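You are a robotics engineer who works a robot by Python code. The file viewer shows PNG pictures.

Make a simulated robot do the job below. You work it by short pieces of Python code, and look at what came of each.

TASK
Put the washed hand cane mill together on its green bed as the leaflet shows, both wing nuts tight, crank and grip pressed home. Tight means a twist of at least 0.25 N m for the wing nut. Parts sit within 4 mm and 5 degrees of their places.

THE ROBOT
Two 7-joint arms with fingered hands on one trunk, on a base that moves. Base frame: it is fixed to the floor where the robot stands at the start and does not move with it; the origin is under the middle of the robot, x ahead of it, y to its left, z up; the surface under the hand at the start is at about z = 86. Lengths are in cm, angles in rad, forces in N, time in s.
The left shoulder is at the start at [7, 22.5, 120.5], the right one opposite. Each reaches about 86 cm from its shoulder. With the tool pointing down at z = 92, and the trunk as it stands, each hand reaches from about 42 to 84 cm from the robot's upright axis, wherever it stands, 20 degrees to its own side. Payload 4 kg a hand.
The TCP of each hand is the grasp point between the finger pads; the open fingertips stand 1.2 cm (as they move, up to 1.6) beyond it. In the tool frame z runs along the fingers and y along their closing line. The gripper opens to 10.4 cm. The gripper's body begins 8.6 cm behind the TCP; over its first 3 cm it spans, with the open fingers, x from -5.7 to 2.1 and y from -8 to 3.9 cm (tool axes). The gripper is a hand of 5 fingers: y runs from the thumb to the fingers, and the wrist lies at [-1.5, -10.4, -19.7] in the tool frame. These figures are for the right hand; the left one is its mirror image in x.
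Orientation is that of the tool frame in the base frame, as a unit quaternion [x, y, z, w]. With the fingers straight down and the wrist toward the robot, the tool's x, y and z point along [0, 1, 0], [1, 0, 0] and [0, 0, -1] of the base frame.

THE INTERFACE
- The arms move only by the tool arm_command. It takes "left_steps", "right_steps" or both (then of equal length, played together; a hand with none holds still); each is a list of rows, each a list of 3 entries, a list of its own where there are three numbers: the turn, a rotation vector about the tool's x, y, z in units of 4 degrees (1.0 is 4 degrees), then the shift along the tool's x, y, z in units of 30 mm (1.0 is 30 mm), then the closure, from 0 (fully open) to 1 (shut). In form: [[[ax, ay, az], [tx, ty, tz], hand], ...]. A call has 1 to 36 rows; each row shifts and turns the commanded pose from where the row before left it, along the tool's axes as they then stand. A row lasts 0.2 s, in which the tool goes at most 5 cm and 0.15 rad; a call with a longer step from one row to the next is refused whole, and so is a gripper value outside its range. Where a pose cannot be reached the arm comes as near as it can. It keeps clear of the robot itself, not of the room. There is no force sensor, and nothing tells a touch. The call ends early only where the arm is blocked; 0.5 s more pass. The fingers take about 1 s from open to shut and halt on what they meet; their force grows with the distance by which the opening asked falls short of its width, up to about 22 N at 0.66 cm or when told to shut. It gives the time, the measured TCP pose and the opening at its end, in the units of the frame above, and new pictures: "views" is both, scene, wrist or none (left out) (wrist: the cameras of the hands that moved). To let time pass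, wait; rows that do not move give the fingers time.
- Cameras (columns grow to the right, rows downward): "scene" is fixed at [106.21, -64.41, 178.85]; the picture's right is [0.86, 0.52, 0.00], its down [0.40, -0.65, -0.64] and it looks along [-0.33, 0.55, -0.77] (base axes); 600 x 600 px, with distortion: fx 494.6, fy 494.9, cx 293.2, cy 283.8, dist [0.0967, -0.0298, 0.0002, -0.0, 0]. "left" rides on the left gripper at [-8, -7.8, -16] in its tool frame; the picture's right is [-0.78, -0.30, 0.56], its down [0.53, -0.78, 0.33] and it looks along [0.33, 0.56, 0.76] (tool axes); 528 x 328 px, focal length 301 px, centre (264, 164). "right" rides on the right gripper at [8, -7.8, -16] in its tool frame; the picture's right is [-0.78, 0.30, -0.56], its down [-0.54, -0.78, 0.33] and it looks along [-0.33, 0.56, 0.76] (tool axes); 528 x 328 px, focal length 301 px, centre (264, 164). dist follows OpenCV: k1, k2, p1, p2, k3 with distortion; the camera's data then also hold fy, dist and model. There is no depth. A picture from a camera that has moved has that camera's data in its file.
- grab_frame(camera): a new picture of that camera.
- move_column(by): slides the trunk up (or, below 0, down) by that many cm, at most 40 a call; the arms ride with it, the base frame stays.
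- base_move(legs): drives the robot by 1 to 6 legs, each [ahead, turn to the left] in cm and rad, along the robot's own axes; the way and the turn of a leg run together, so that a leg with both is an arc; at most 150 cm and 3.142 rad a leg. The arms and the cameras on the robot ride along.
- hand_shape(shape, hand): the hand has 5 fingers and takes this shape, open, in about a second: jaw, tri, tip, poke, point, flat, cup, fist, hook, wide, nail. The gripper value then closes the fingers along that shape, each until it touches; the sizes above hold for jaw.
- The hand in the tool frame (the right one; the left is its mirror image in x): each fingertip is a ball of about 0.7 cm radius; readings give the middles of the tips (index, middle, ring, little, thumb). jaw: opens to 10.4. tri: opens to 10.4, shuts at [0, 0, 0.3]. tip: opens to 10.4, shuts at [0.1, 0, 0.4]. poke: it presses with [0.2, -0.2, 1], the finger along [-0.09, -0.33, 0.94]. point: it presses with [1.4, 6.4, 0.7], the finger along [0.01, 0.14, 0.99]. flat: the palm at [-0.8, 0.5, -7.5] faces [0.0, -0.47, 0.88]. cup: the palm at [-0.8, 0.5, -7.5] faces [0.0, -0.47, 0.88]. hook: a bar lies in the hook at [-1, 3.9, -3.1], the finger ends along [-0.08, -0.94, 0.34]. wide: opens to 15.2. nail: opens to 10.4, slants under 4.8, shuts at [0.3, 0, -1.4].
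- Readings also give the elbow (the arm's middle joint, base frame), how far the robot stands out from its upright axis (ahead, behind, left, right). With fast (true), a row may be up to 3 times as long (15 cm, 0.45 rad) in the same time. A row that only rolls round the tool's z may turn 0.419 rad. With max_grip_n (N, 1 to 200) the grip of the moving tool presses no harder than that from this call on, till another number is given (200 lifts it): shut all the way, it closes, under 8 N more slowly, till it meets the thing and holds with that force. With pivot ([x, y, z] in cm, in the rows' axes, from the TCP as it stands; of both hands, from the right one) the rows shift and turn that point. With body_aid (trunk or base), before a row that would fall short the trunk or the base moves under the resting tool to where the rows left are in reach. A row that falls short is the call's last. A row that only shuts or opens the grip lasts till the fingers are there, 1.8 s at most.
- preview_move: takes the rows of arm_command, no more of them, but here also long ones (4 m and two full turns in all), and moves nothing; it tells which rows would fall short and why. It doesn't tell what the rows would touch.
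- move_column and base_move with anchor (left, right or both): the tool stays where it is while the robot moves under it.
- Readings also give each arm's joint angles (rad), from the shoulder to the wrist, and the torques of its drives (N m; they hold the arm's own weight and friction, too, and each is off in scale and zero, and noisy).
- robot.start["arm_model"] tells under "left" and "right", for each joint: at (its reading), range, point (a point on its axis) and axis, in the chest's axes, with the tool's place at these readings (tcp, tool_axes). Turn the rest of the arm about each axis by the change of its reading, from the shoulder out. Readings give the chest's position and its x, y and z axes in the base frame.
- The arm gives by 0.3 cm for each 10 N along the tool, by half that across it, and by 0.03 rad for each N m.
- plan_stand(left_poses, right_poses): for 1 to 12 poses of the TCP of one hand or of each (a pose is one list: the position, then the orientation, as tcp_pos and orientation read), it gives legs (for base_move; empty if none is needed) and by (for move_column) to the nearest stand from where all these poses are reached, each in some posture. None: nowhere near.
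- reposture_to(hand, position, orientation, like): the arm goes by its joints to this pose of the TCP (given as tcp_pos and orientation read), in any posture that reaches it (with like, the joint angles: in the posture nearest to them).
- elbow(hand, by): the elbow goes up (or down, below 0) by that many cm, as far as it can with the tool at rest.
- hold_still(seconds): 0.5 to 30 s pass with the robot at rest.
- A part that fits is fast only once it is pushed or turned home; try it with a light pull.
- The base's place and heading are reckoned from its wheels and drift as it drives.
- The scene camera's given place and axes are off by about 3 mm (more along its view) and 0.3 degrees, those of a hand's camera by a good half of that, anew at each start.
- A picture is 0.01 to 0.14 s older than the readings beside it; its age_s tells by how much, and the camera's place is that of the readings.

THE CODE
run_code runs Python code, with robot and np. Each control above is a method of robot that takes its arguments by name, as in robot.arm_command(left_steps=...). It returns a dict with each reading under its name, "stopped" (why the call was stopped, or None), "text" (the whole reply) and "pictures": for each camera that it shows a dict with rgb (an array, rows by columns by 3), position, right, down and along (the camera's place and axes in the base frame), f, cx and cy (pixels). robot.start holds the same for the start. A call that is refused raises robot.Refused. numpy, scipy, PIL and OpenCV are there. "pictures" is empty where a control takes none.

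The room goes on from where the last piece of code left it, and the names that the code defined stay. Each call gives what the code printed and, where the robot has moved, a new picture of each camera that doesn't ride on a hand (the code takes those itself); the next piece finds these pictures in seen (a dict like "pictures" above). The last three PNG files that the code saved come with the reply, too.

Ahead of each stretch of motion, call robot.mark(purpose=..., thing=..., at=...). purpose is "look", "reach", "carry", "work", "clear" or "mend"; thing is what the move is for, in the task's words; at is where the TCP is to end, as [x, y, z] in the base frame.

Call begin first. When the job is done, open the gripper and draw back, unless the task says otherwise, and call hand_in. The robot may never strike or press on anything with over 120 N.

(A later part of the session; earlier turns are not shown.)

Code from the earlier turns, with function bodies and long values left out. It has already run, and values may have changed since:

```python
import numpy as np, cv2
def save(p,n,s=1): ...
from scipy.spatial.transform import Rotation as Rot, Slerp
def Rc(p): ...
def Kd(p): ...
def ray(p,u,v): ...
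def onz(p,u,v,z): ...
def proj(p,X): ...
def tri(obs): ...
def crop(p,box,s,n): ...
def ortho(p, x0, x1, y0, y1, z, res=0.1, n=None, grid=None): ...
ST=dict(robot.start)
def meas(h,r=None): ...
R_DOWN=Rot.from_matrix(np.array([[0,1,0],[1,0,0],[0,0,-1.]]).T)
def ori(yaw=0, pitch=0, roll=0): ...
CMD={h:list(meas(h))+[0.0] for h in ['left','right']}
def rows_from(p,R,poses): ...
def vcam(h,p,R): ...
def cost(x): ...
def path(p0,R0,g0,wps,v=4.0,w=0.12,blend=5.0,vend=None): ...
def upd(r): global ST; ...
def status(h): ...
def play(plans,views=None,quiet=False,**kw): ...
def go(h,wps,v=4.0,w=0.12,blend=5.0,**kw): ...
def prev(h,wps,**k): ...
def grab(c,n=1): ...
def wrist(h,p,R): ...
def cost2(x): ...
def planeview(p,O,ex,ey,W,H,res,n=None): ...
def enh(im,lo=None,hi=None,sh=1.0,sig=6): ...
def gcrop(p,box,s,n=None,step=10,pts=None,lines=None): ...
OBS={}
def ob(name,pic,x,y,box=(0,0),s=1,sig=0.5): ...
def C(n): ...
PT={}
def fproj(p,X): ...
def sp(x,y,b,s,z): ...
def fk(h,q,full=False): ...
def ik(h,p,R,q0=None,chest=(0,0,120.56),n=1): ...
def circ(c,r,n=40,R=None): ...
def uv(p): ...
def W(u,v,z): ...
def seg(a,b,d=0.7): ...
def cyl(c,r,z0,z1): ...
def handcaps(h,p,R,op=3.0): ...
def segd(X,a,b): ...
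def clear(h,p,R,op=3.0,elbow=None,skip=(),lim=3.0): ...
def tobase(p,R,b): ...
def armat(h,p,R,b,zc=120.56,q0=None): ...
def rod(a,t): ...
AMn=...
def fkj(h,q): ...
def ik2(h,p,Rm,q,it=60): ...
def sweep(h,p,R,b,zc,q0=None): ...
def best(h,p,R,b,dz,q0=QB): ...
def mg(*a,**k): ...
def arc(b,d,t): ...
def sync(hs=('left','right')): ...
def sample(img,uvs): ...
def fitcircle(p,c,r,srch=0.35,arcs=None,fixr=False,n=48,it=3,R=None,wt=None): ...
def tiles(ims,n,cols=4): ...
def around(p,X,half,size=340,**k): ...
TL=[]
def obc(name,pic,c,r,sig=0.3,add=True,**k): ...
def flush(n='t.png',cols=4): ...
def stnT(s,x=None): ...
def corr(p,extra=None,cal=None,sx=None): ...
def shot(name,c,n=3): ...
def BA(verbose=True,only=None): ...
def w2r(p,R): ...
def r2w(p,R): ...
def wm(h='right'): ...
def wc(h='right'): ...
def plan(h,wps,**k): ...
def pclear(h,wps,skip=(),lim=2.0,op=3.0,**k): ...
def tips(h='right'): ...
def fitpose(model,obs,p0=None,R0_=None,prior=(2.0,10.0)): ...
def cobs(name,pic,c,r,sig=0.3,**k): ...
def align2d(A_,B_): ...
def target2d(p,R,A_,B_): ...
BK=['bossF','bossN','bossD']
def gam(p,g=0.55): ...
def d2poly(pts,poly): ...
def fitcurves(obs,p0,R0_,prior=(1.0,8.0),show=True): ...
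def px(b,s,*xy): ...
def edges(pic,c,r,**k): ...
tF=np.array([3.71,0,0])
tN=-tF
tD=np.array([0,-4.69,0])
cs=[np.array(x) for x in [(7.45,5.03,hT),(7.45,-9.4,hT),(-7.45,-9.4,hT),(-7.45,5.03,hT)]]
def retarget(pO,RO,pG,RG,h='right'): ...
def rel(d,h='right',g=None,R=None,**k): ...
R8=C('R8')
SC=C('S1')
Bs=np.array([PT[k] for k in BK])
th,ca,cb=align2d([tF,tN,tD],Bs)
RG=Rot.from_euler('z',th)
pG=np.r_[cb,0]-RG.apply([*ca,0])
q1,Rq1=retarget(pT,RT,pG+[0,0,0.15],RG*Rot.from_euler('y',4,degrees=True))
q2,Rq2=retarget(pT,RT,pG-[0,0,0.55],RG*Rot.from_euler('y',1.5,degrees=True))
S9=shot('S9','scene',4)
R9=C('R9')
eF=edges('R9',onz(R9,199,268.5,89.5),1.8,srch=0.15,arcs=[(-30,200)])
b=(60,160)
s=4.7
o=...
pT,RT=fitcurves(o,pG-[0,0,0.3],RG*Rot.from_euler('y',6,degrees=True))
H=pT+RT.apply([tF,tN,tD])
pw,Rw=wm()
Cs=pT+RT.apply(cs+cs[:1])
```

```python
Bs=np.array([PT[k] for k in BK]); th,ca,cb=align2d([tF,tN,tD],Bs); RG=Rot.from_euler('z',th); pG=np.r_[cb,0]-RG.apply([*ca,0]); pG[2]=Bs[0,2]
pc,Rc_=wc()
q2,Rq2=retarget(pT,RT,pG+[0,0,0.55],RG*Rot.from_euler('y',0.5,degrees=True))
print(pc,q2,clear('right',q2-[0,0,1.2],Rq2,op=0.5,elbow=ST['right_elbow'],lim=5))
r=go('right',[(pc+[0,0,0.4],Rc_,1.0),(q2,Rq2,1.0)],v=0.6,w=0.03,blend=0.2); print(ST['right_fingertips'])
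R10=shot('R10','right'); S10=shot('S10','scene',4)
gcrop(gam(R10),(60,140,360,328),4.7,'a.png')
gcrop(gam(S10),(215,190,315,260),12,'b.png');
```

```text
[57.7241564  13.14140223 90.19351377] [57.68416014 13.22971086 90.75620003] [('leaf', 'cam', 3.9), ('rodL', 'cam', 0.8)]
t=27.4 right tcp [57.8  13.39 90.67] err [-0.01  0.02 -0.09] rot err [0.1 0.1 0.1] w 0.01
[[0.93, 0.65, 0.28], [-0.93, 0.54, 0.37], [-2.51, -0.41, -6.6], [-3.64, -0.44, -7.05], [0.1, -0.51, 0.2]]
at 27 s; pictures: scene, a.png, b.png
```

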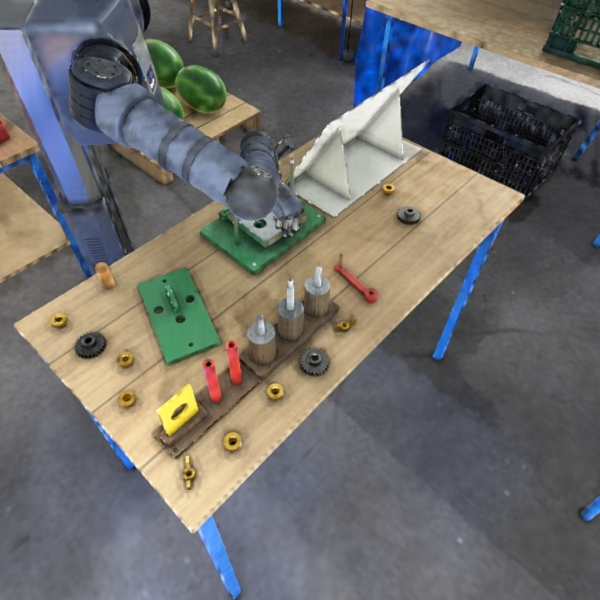

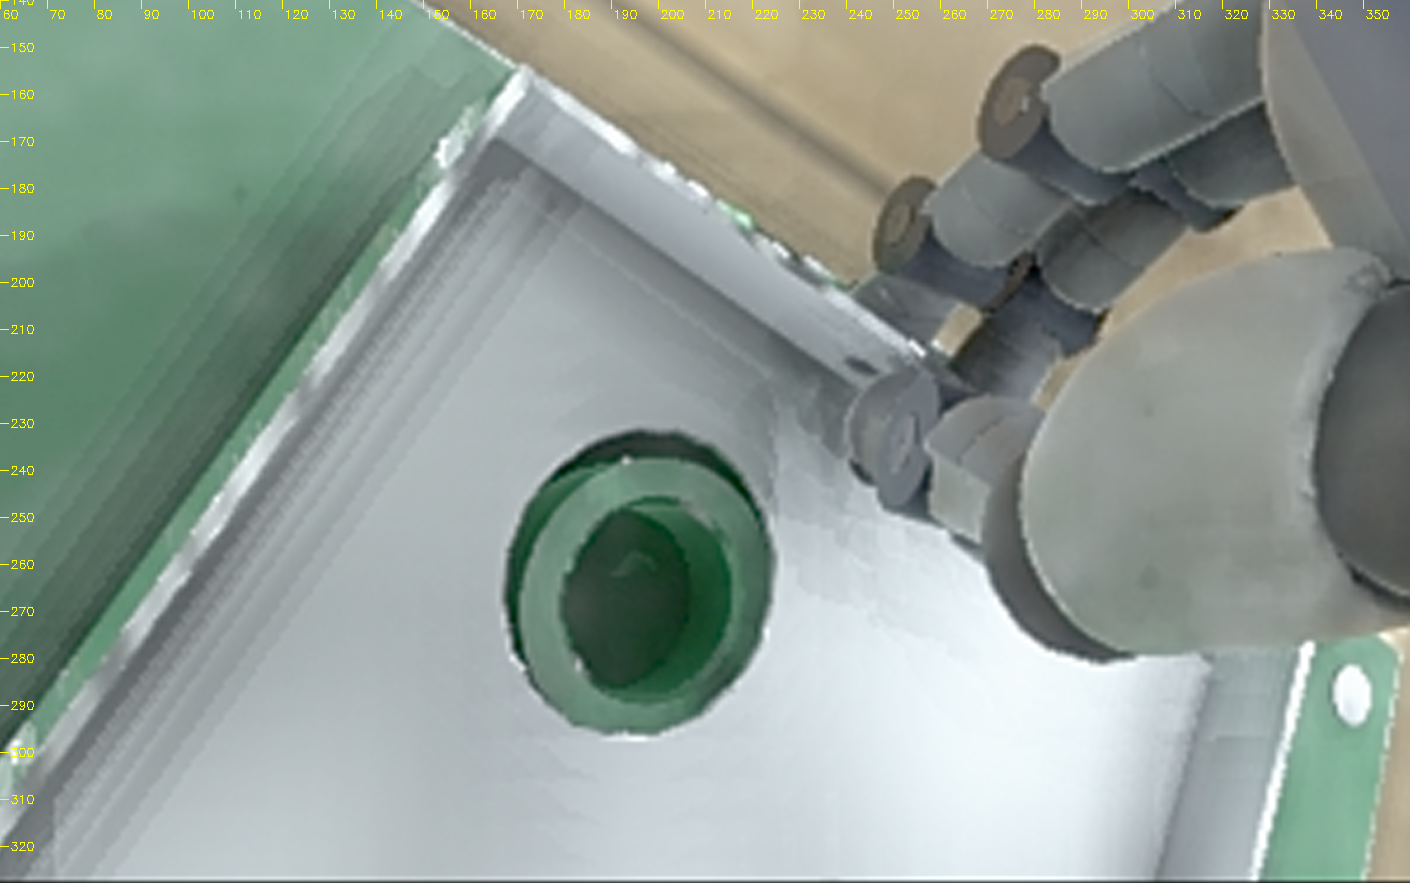

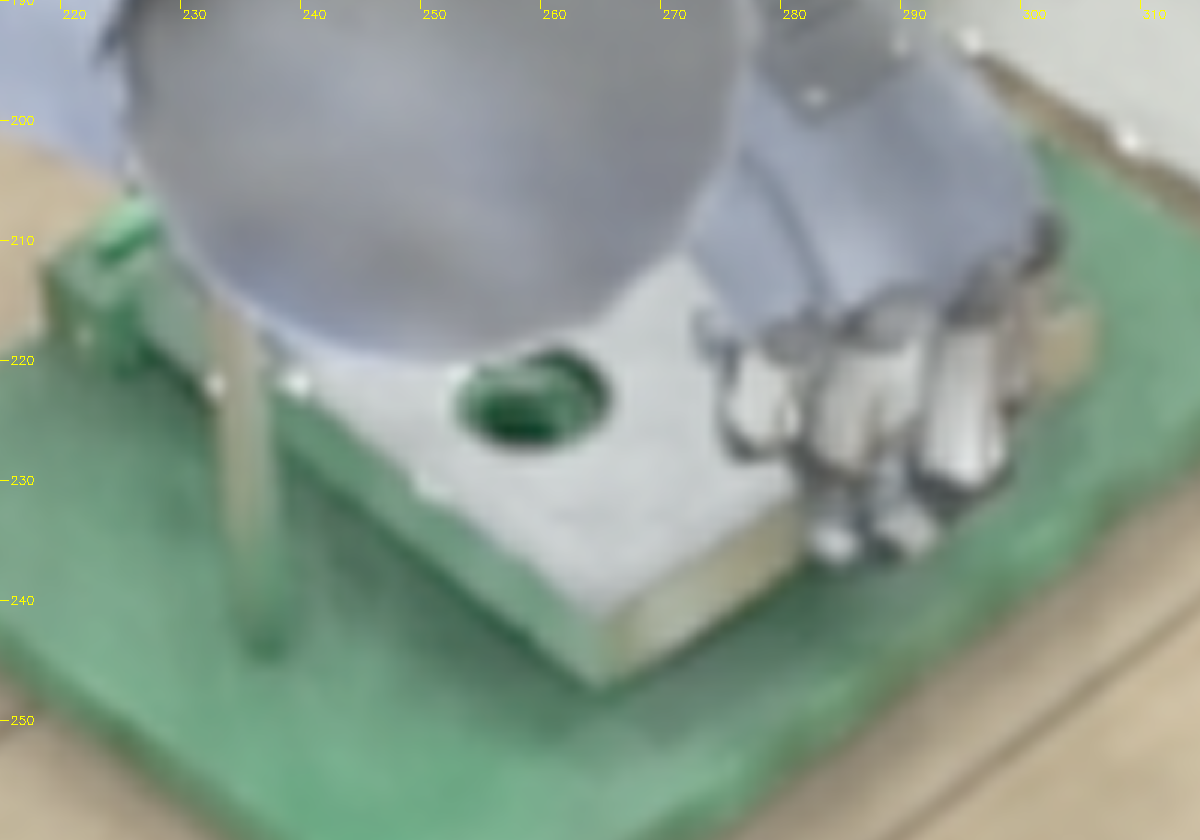

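```python
def trayfit(Rn,Sn,b,s,cF,cB,left,far,right,scr,Sb,Ss,corner,holeD,extra=[]):
    Rp=C(Rn)
    obc('scrFL',Rn,PT['scrFL'],0.5,srch=0.3)
    obc('bossF',Rn,onz(Rp,*px(b,s,*cB)[0],PT['bossF'][2]),1.1,srch=0.12,wt='sqrt',sig=0.5)
    if scr: ob('scrFR',Rn,*scr,b,s,1.0)
    BA(verbose=False); Rp=C(Rn)
    eF=edges(Rn,onz(Rp,*px(b,s,*cF)[0],89.7),1.8,srch=0.15)
    o=[(circ(tF,1.81),Rn,eF,1.0),(np.array([cs[0],cs[3]]),Rn,px(b,s,*left),1.0),(np.array([cs[0],cs[1]]),Rn,px(b,s,*far),1.0),(np.array([cs[1],cs[2]]),Rn,px(b,s,*right),1.0),
     (cs[1]-[0,0,2.0],Sn,px(Sb,Ss,*corner),0.6),(circ(tD,1.81),Sn,px(Sb,Ss,*holeD),0.5)]+extra
    pT,RT=fitcurves(o,pG+[0,0,0.4],RG)
    H=pT+RT.apply([tF,tN,tD]); print((H-np.array([PT[k] for k in BK])).round(2))
    pw,Rw=wm(); print('tray in tool',(Rw.inv()*RT).as_euler('ZYX',degrees=True).round(1), 'hand',(Rw*R_DOWN.inv()).as_euler('ZYX',degrees=True).round(1))
    Cs=pT+RT.apply(cs+cs[:1])
    gcrop(gam(Rp),(0,100,400,328),3.4,'a.png',lines=[circ(h,1.81,R=RT) for h in H]+[Cs])
    gcrop(gam(C(Sn)),(215,190,315,260),12,'b.png',lines=[circ(h,1.81,R=RT) for h in H]+[Cs,Cs-RT.apply([0,0,2.0])]); TL.clear()
    return pT,RT
pT,RT=trayfit('R10','S10',(60,140),4.7,(640,583),(648,598),(500,92,310,370,130,625,10,795),(560,88,690,175,920,342),(1315,645,1295,745,1265,875),(1352,695),(215,190),12,(600,690),(457,408,520,450,585,437,611,398,570,350),
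  extra=[(np.array([cs[1],cs[2]])-[0,0,2.0],'S10',px((215,190),12,150,348,320,478,500,612),0.6),(cs[0]-[0,0,2.0],'S10',px((215,190),12,1090,368),1.0)])
```

```text
scrFL R10 [60.48 24.66 88.15] r 0.49 rms 0.004
bossF R10 [54.22 16.07 89.37] r 1.14 rms 0.017
cost 18.6 n 101 {'scene': [-0.14, 0.08, 0.99, 0.1, -0.14, 0.14], 'left': [0.07, 0.11, -0.08, 0.13, -0.12, 0.04], 'right': [-0.05, -0.12, -0.26, 0.02, -0.12, -0.24]} {'B': [-0.15, -0.11, -0.04]}
R10 [54.4  16.24 89.7 ] r 1.78
pose [50.82 17.15 89.64] euler zyx [-14.89  -0.08   0.02] sd [0.01 0.03 0.08 0.47 0.8  0.35] rms [0.5, 0.9, 1.6, 1.2, 0.4, 1.0, 0.5, 0.4]
[[0.2  0.2  0.29]
 [0.25 0.55 0.27]
 [0.02 0.43 0.28]]
tray in tool [  93.    3. -176.] hand [-12.1   3.1  -3.8]
at 27 s; pictures: a.png, b.png
```

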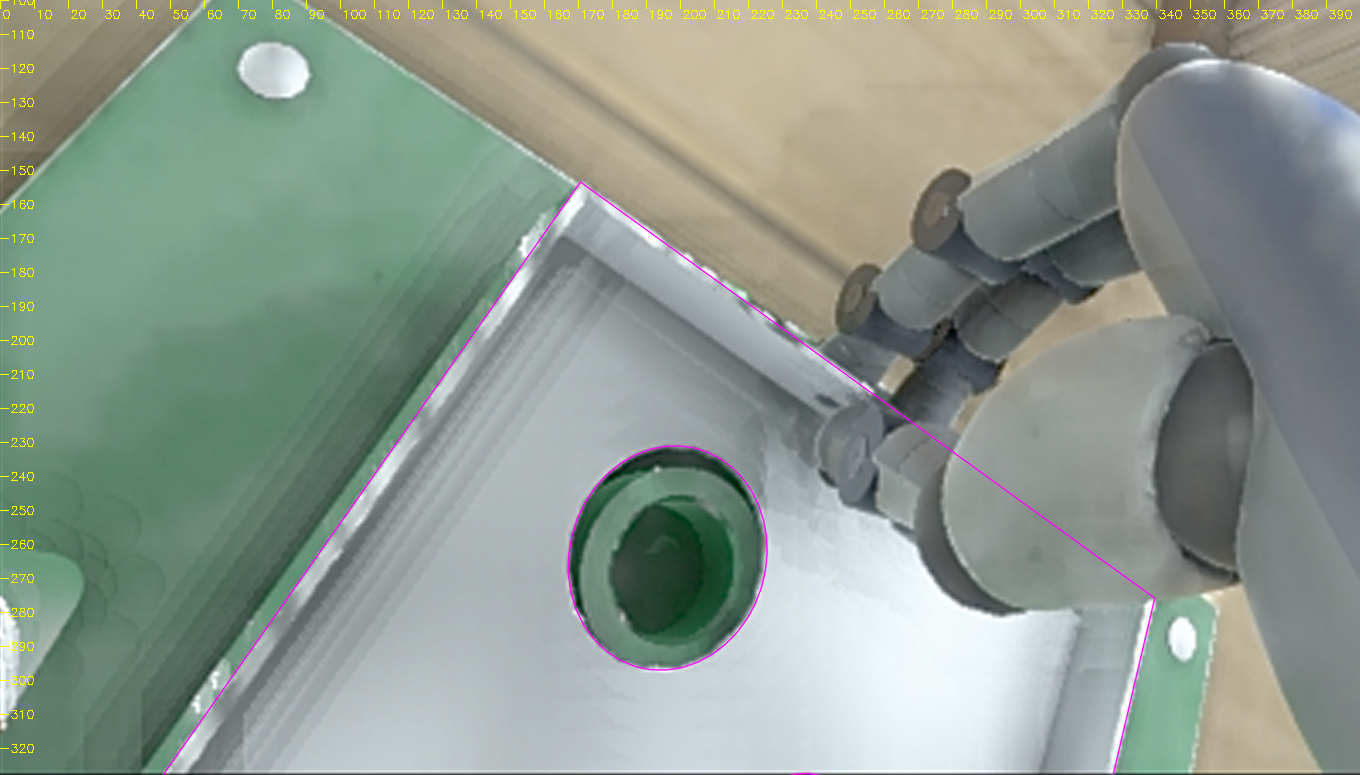

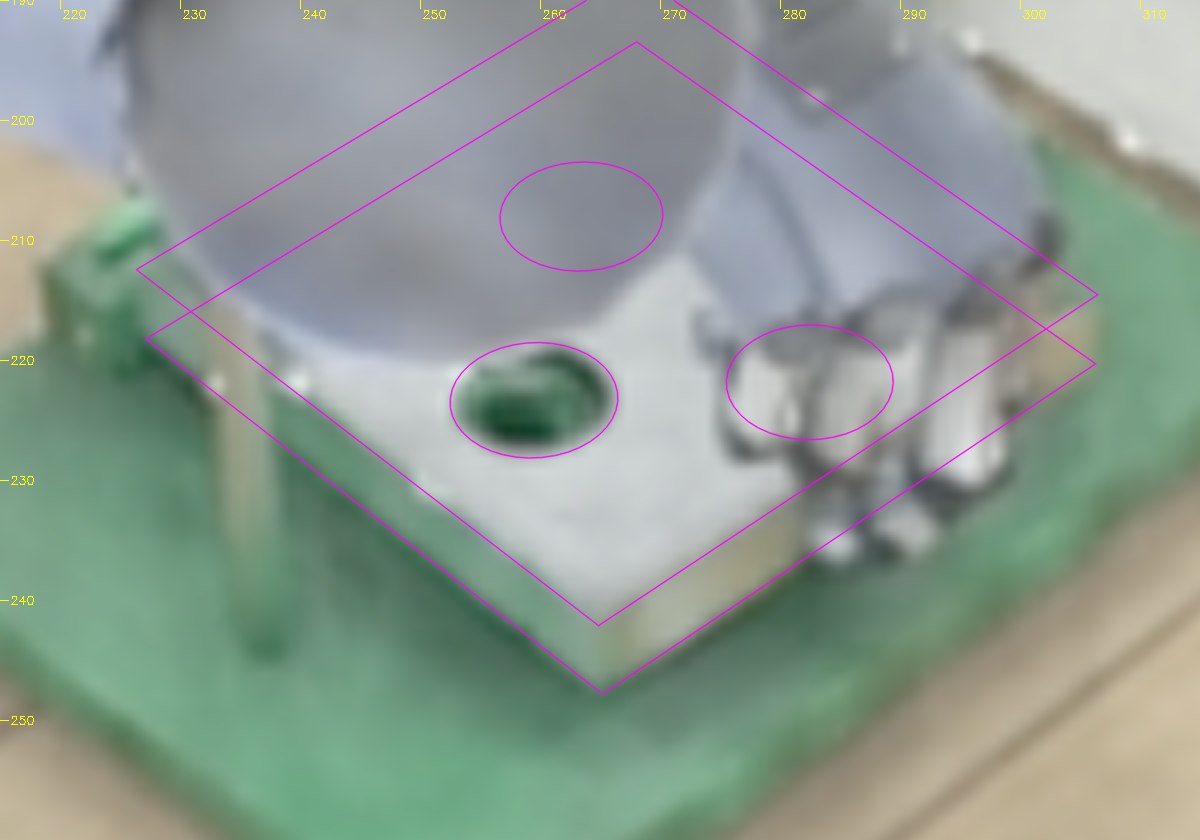

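```python
pc,Rc_=wc()
q2,Rq2=retarget(pT,RT,pG+[0,0,0.6],RG)
print(pc,q2)
r=go('right',[(pc+[0,0,0.4],Rc_,1.0),(q2,Rq2,1.0)],v=0.5,w=0.025,blend=0.15); print(ST['right_fingertips'])
R11=shot('R11','right'); S11=shot('S11','scene',4)
gcrop(gam(R11),(60,140,360,328),4.7,'a.png')
gcrop(gam(S11),(215,190,315,260),12,'b.png');
```

```text
[57.67058478 13.22021068 90.75620003] [57.62121126 13.17554735 91.07937658]
t=28.5 right tcp [57.79 13.35 91.07] err [ 0.03  0.03 -0.01] rot err [ 0.  -0.2  0.1] w 0.03
[[0.99, 0.66, 0.36], [-1.15, 0.61, 0.29], [-2.51, -0.41, -6.6], [-3.64, -0.44, -7.05], [0.1, -0.51, 0.2]]
at 28 s; pictures: scene, a.png, b.png
```

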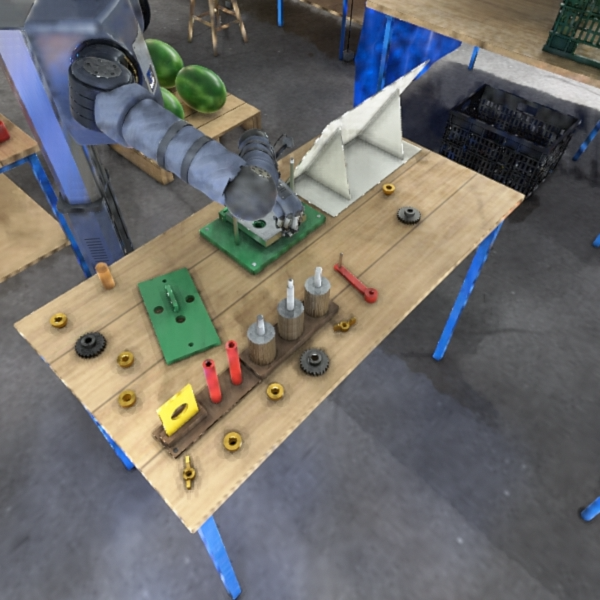

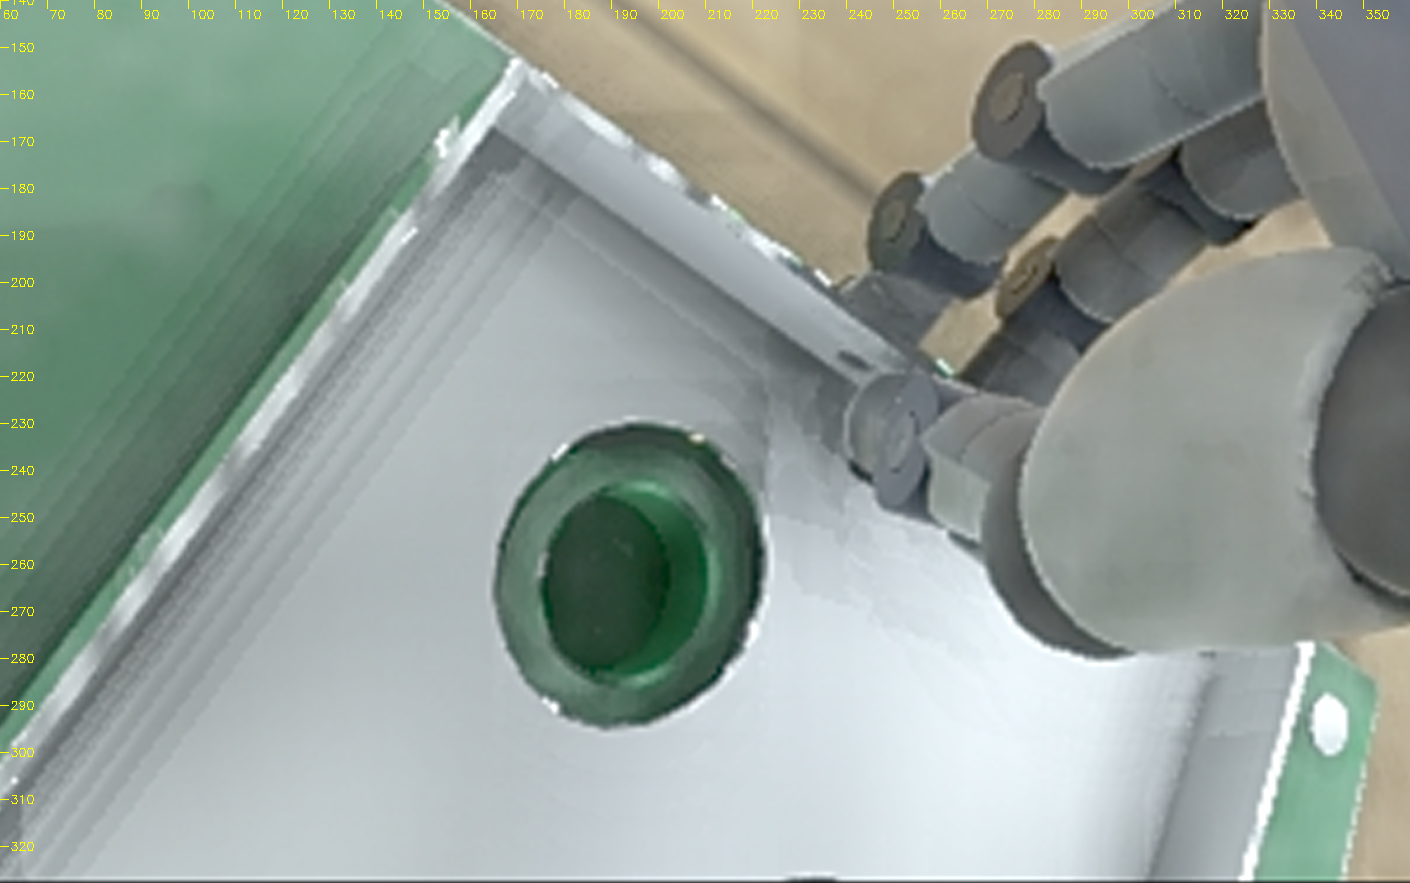

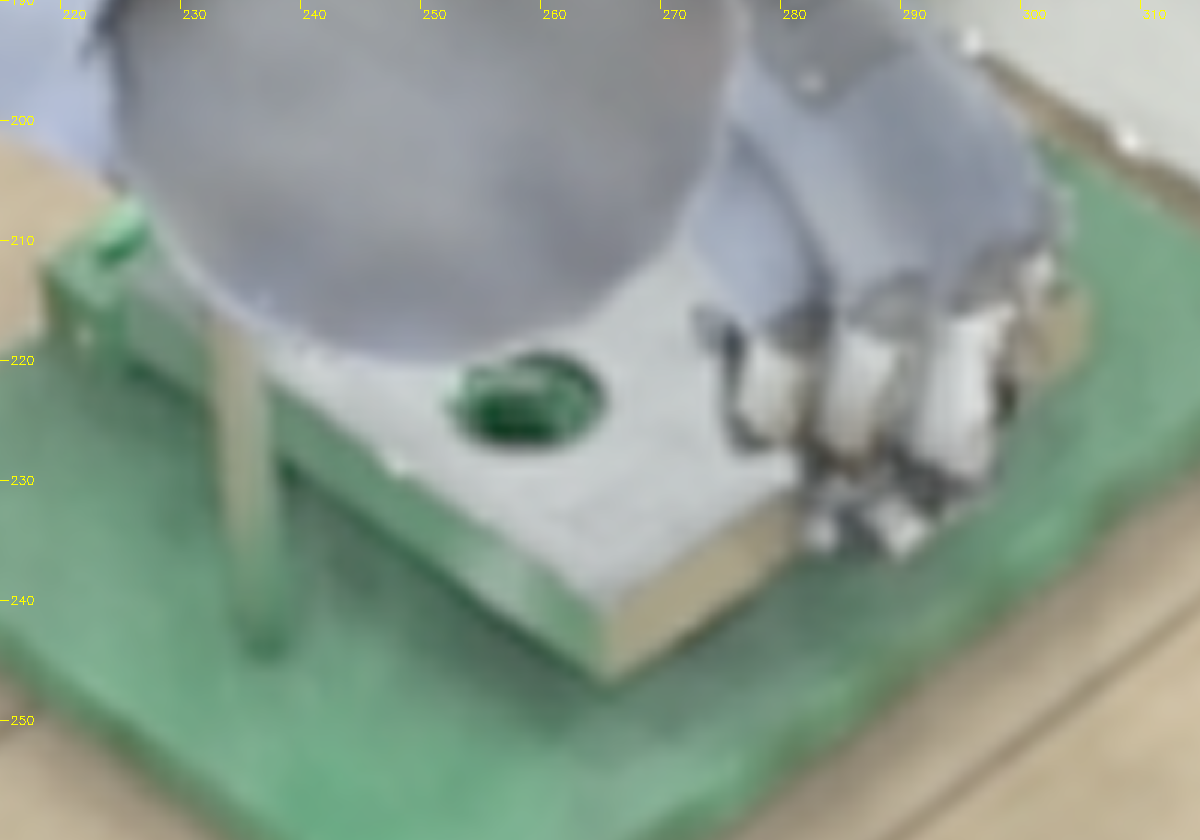

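```python
pT,RT=trayfit('R11','S11',(60,140),4.7,(631,574),(628,582),(497,82,310,345,130,590,10,752),(555,82,690,180,945,368),(1314,645,1287,750,1254,875),(1329,725),(215,190),12,(610,687),(447,408,515,452,580,440,607,400,555,352),
  extra=[(np.array([cs[1],cs[2]])-[0,0,2.0],'S11',px((215,190),12,135,365,320,485,500,610),0.6),(cs[0]-[0,0,2.0],'S11',px((215,190),12,1090,345),1.0)])
```

```text
scrFL R11 [60.46 24.65 88.15] r 0.50 rms 0.005
bossF R11 [54.23 16.03 89.36] r 1.11 rms 0.012
cost 19.2 n 107 {'scene': [-0.15, 0.07, 1.0, 0.1, -0.14, 0.13], 'left': [0.07, 0.12, -0.08, 0.13, -0.12, 0.04], 'right': [-0.05, -0.12, -0.26, 0.02, -0.12, -0.24]} {'B': [-0.16, -0.12, -0.05]}
R11 [54.34 16.03 89.7 ] r 1.79
pose [50.72 16.88 89.71] euler zyx [-12.89  -1.32  -0.52] sd [0.02 0.03 0.08 0.49 0.82 0.35] rms [0.6, 0.9, 1.1, 1.1, 0.3, 0.9, 0.6, 0.5]
[[0.12 0.07 0.43]
 [0.12 0.16 0.25]
 [0.07 0.13 0.38]]
tray in tool [  93.8    3.9 -176.5] hand [-9.4  2.9 -3.9]
at 28 s; pictures: a.png, b.png
```

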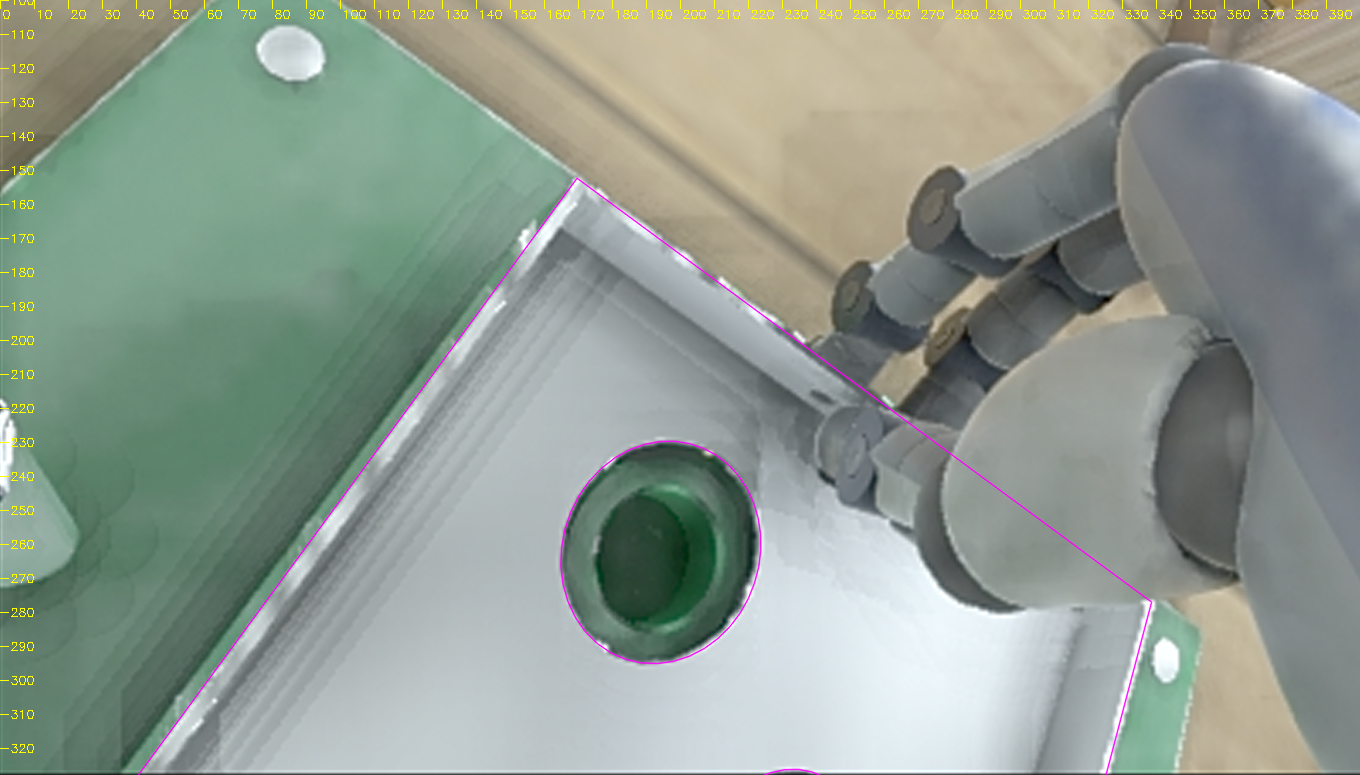

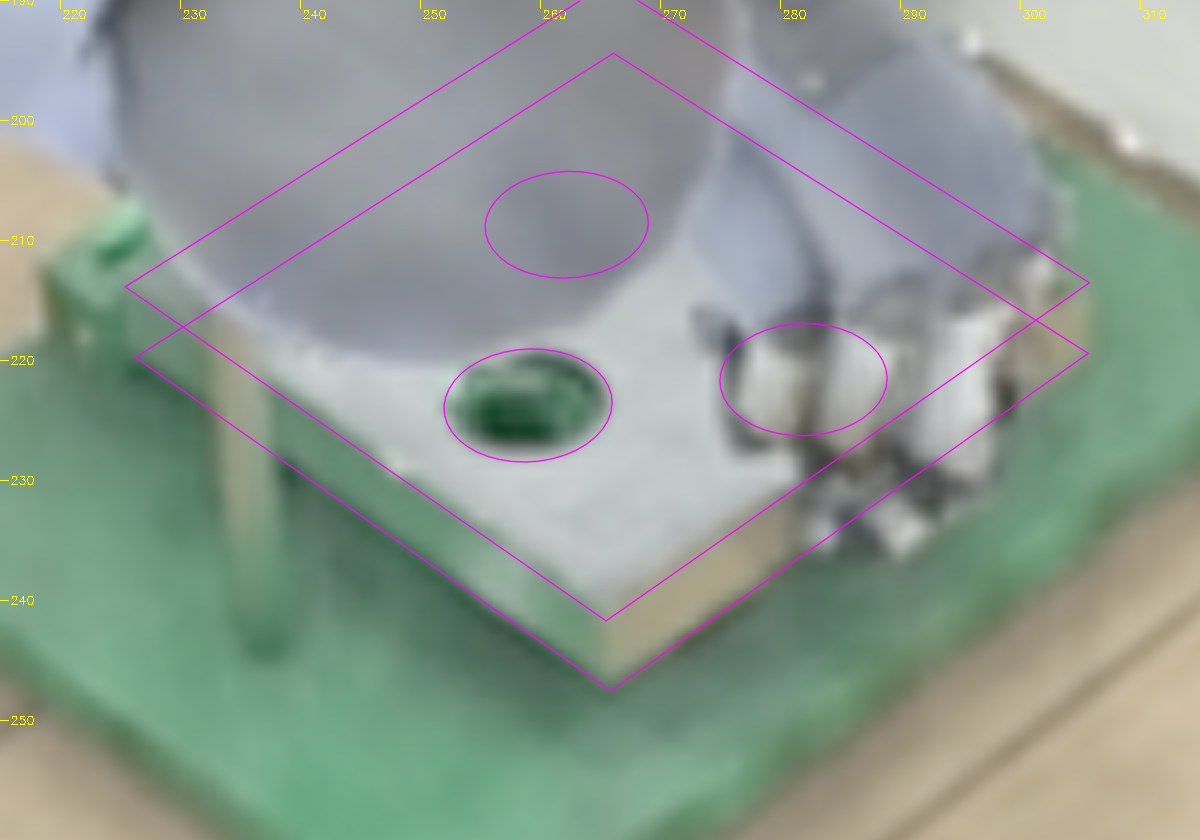

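```python
pc,Rc_=wc()
RT0=Rot.from_euler('z',RT.as_euler('ZYX')[0])
q2,Rq2=retarget(pT,RT0,np.r_[pG[:2],pT[2]],RG*Rot.from_euler('z',0.3,degrees=True))
print(pc,q2)
robot.mark(purpose='carry',thing='juice tray',at=[float(x) for x in q2-[0,0,1.2]])
r=go('right',[(q2,Rq2,1.0),(q2-[0,0,0.6],Rq2,1.0)],v=0.2,w=0.01,blend=0.03); print(ST['right_fingertips'])
R12=shot('R12','right'); S12=shot('S12','scene',4)
gcrop(gam(R12),(60,140,360,328),4.7,'a.png')
gcrop(gam(S12),(215,190,315,260),12,'b.png');
```

```text
[57.61528994 13.16797053 91.07937658] [57.55509371 13.18385084 91.07937658]
t=30.1 right tcp [57.74 13.35 90.37] err [ 0.04  0.01 -0.11] rot err [-0.3  0.2  0.2] w 0.04
[[0.89, 0.65, 0.27], [-0.95, 0.56, 0.31], [-2.51, -0.41, -6.6], [-3.64, -0.44, -7.05], [0.02, -0.45, 0.2]]
at 30 s; pictures: scene, a.png, b.png
```

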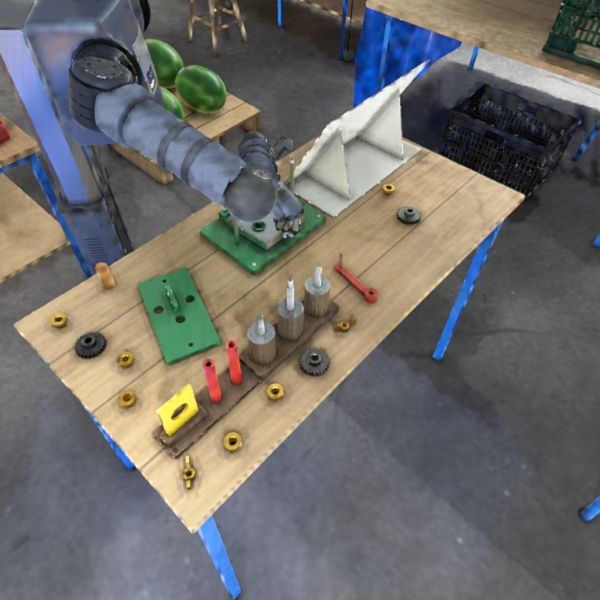

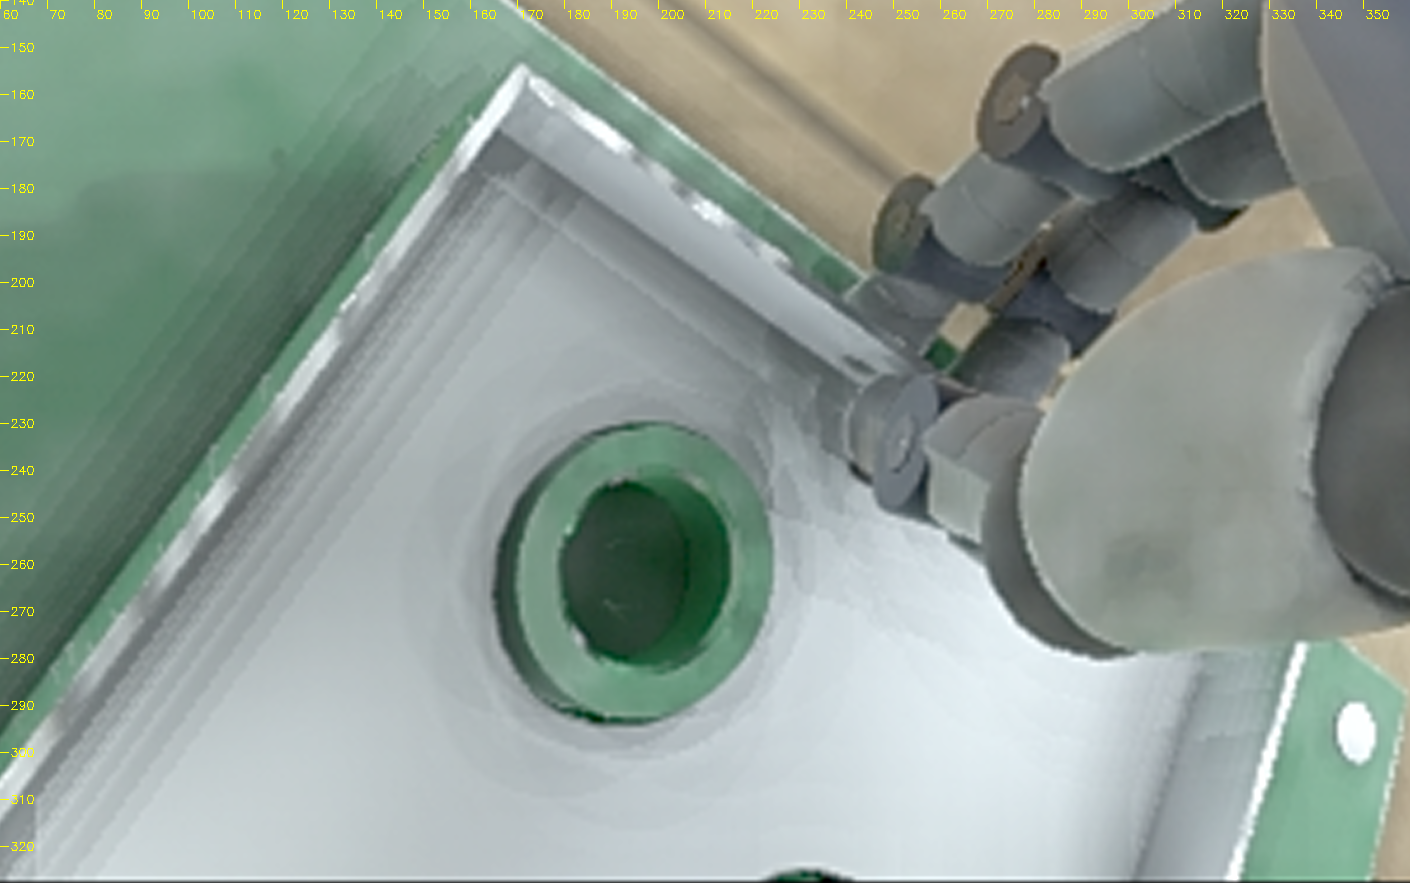

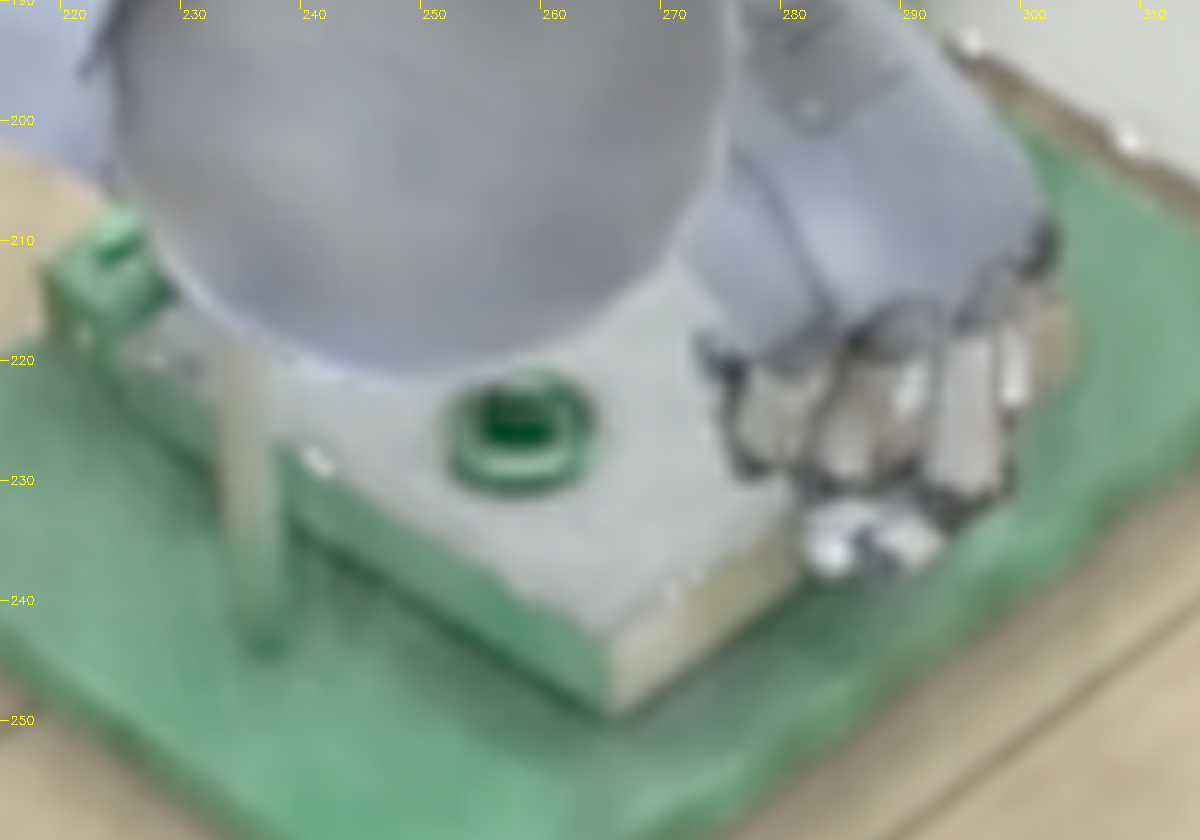

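```python
pc,Rc_=wc()
r=go('right',[(pc-[0,0,0.85],ori(-10,-5,-1),1.0)],v=0.5,w=0.03)
robot.mark(purpose='clear',thing='juice tray',at=[float(x) for x in pc+[0,0,2]])
pc,Rc_=wc()
def grip(g,n=2,h='right',**k):
    c=CMD[h]; return play({h:[(c[0],c[1],g)]*n},**k)
r=grip(0.83,2)
R13=shot('R13','right'); S13=shot('S13','scene',4)
gcrop(gam(R13),(0,100,400,328),3.4,'a.png')
SC=C('S0'); b6=onz(SC,*OBS['bush6']['S0'][:2],88.1); print(b6, PT['bush4'],PT['bush5'])
def armclear(h,wps,op=3.0,lim=4.0,skip=(),**k):
    """predict the elbow by least joint motion, list the tightest places"""
    q=np.array(ST[h+'_joint angles']); ch=np.array(ST['chest position']); A_=np.array(ST['chest axes']); worst={}; mm=9
    for p,R,g in plan(h,wps,**k):
        q,err,P_=ik2(h,A_@(p-ch),A_@R.as_matrix(),q,20); el=A_.T@P_[3]+ch; mm=min(mm,np.min(np.minimum(q-AMn[h]['lo'],AMn[h]['hi']-q)))
        pw,Rw=r2w(p,R)
        for a,b_,d in clear(h,pw,Rw,op=op,elbow=r2w(el,R)[0],skip=skip,lim=lim):
            if d<worst.get(a,(99,))[0]: worst[a]=(d,b_,pw.round(0).tolist())
    print('clearance',worst,'| joint margin %.2f'%mm,'end q',q.round(2),'elbow',el.round(0))
wp=[(pc+[0.3,0,4.5],ori(-10,-8),0.8),((70,15,101),ori(15,-5),0.6),((76,31,98),ori(72),0.5),((b6[0]+0.3,b6[1]-1.5,92.5),ori(88),0.5)]
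armclear('right',wp+[(b6,ori(88),0.5)],op=5); prev('right',wp+[(b6,ori(88),0.5)])
```

```text
t=31.0 right tcp [57.78 13.41 89.66] err [0.08 0.07 0.03] rot err [-0.1  0.2  0.2] w 0.00
t=32.7 right tcp [57.75 13.41 89.54] err [ 0.05  0.07 -0.09] rot err [0.  0.2 0.2] w 1.87
[71.5371509  45.14075263 88.1       ] [ 76.95378996 -37.66615875  88.04208327] [ 78.24772188 -24.98003733  88.04079395]
clearance {'rodL': (3.0, 'cam', [58.0, 13.0, 91.0]), 'leaf': (2.0, 'cam', [72.0, 43.0, 93.0])} | joint margin 0.29 end q [ 1.22  0.07 -1.59  0.47  1.88 -0.69 -0.71] elbow [ 57.  10. 118.]
21 every row is in reach
at 33 s; pictures: scene, a.png
```

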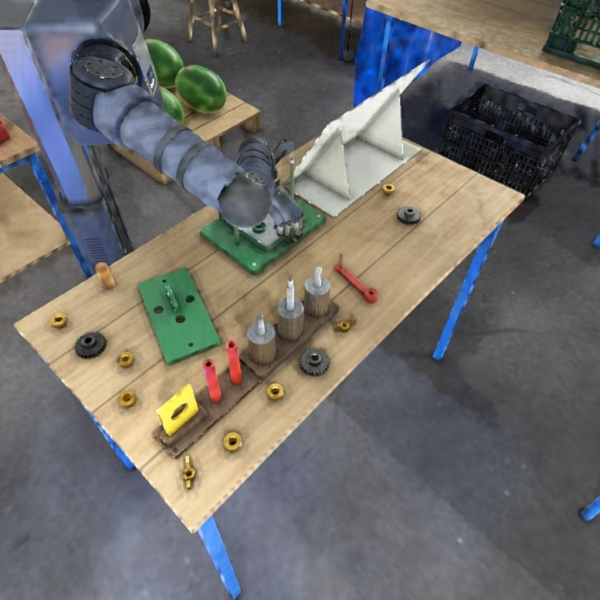

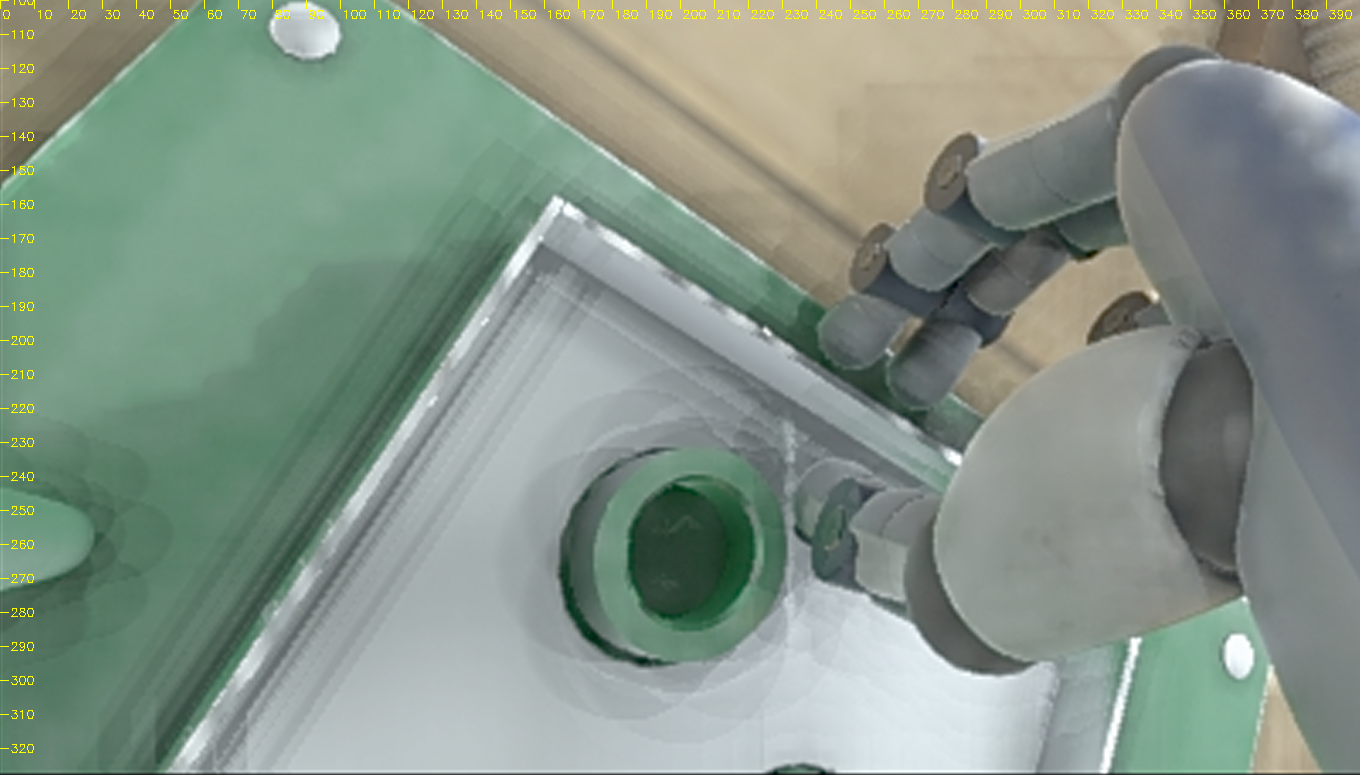

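```python
Rb=ori(90)
wp=[(pc+[0.3,0,4.5],ori(-10,-8),0.8),((70,15,101),ori(15,-5),0.6),((77,31,98),ori(74),0.5),((b6[0]+1.2,b6[1]-1.0,91.3),Rb,0.5)]
armclear('right',wp+[(b6,Rb,0.5)],op=5)
if prev('right',wp+[(b6,Rb,0.5)]):
    robot.mark(purpose='reach',thing='bush',at=[float(x) for x in b6])
    r=go('right',wp); print(ST['right_joint angles'],ST['right_elbow'],ST['right_fingertips'])
    print(clear('right',*wm(),op=5,elbow=ST['right_elbow'],lim=6))
    R14=shot('R14','right'); S14=shot('S14','scene',6)
    gcrop(R14,(0,0,528,328),2.7,'a.png',step=20,lines=[circ(b6,1.67)],pts=tips())
    gcrop(S14,(190,70,430,290),5,'b.png');
```

```text
clearance {'rodL': (3.0, 'cam', [58.0, 13.0, 91.0]), 'leaf': (2.9, 'cam', [72.0, 45.0, 88.0])} | joint margin 0.29 end q [ 1.22  0.05 -1.57  0.42  1.91 -0.72 -0.8 ] elbow [ 57.  10. 118.]
21 every row is in reach
t=37.3 right tcp [72.77 44.32 91.23] err [-0.09  0.01 -0.07] rot err [0.  0.  0.1] w 5.12
[1.258, 0.147, -1.543, 0.565, 1.829, -0.754, -0.698] [59.13, 8.19, 119.68] [[1.01, 3.22, 0.46], [-0.83, 3.31, 0.46], [-2.5, -0.76, -5.51], [-3.66, -0.77, -6.19], [0.0, -3.48, 0.31]]
[('leaf', 'cam', 3.4)]
at 37 s; pictures: scene, a.png, b.png
```

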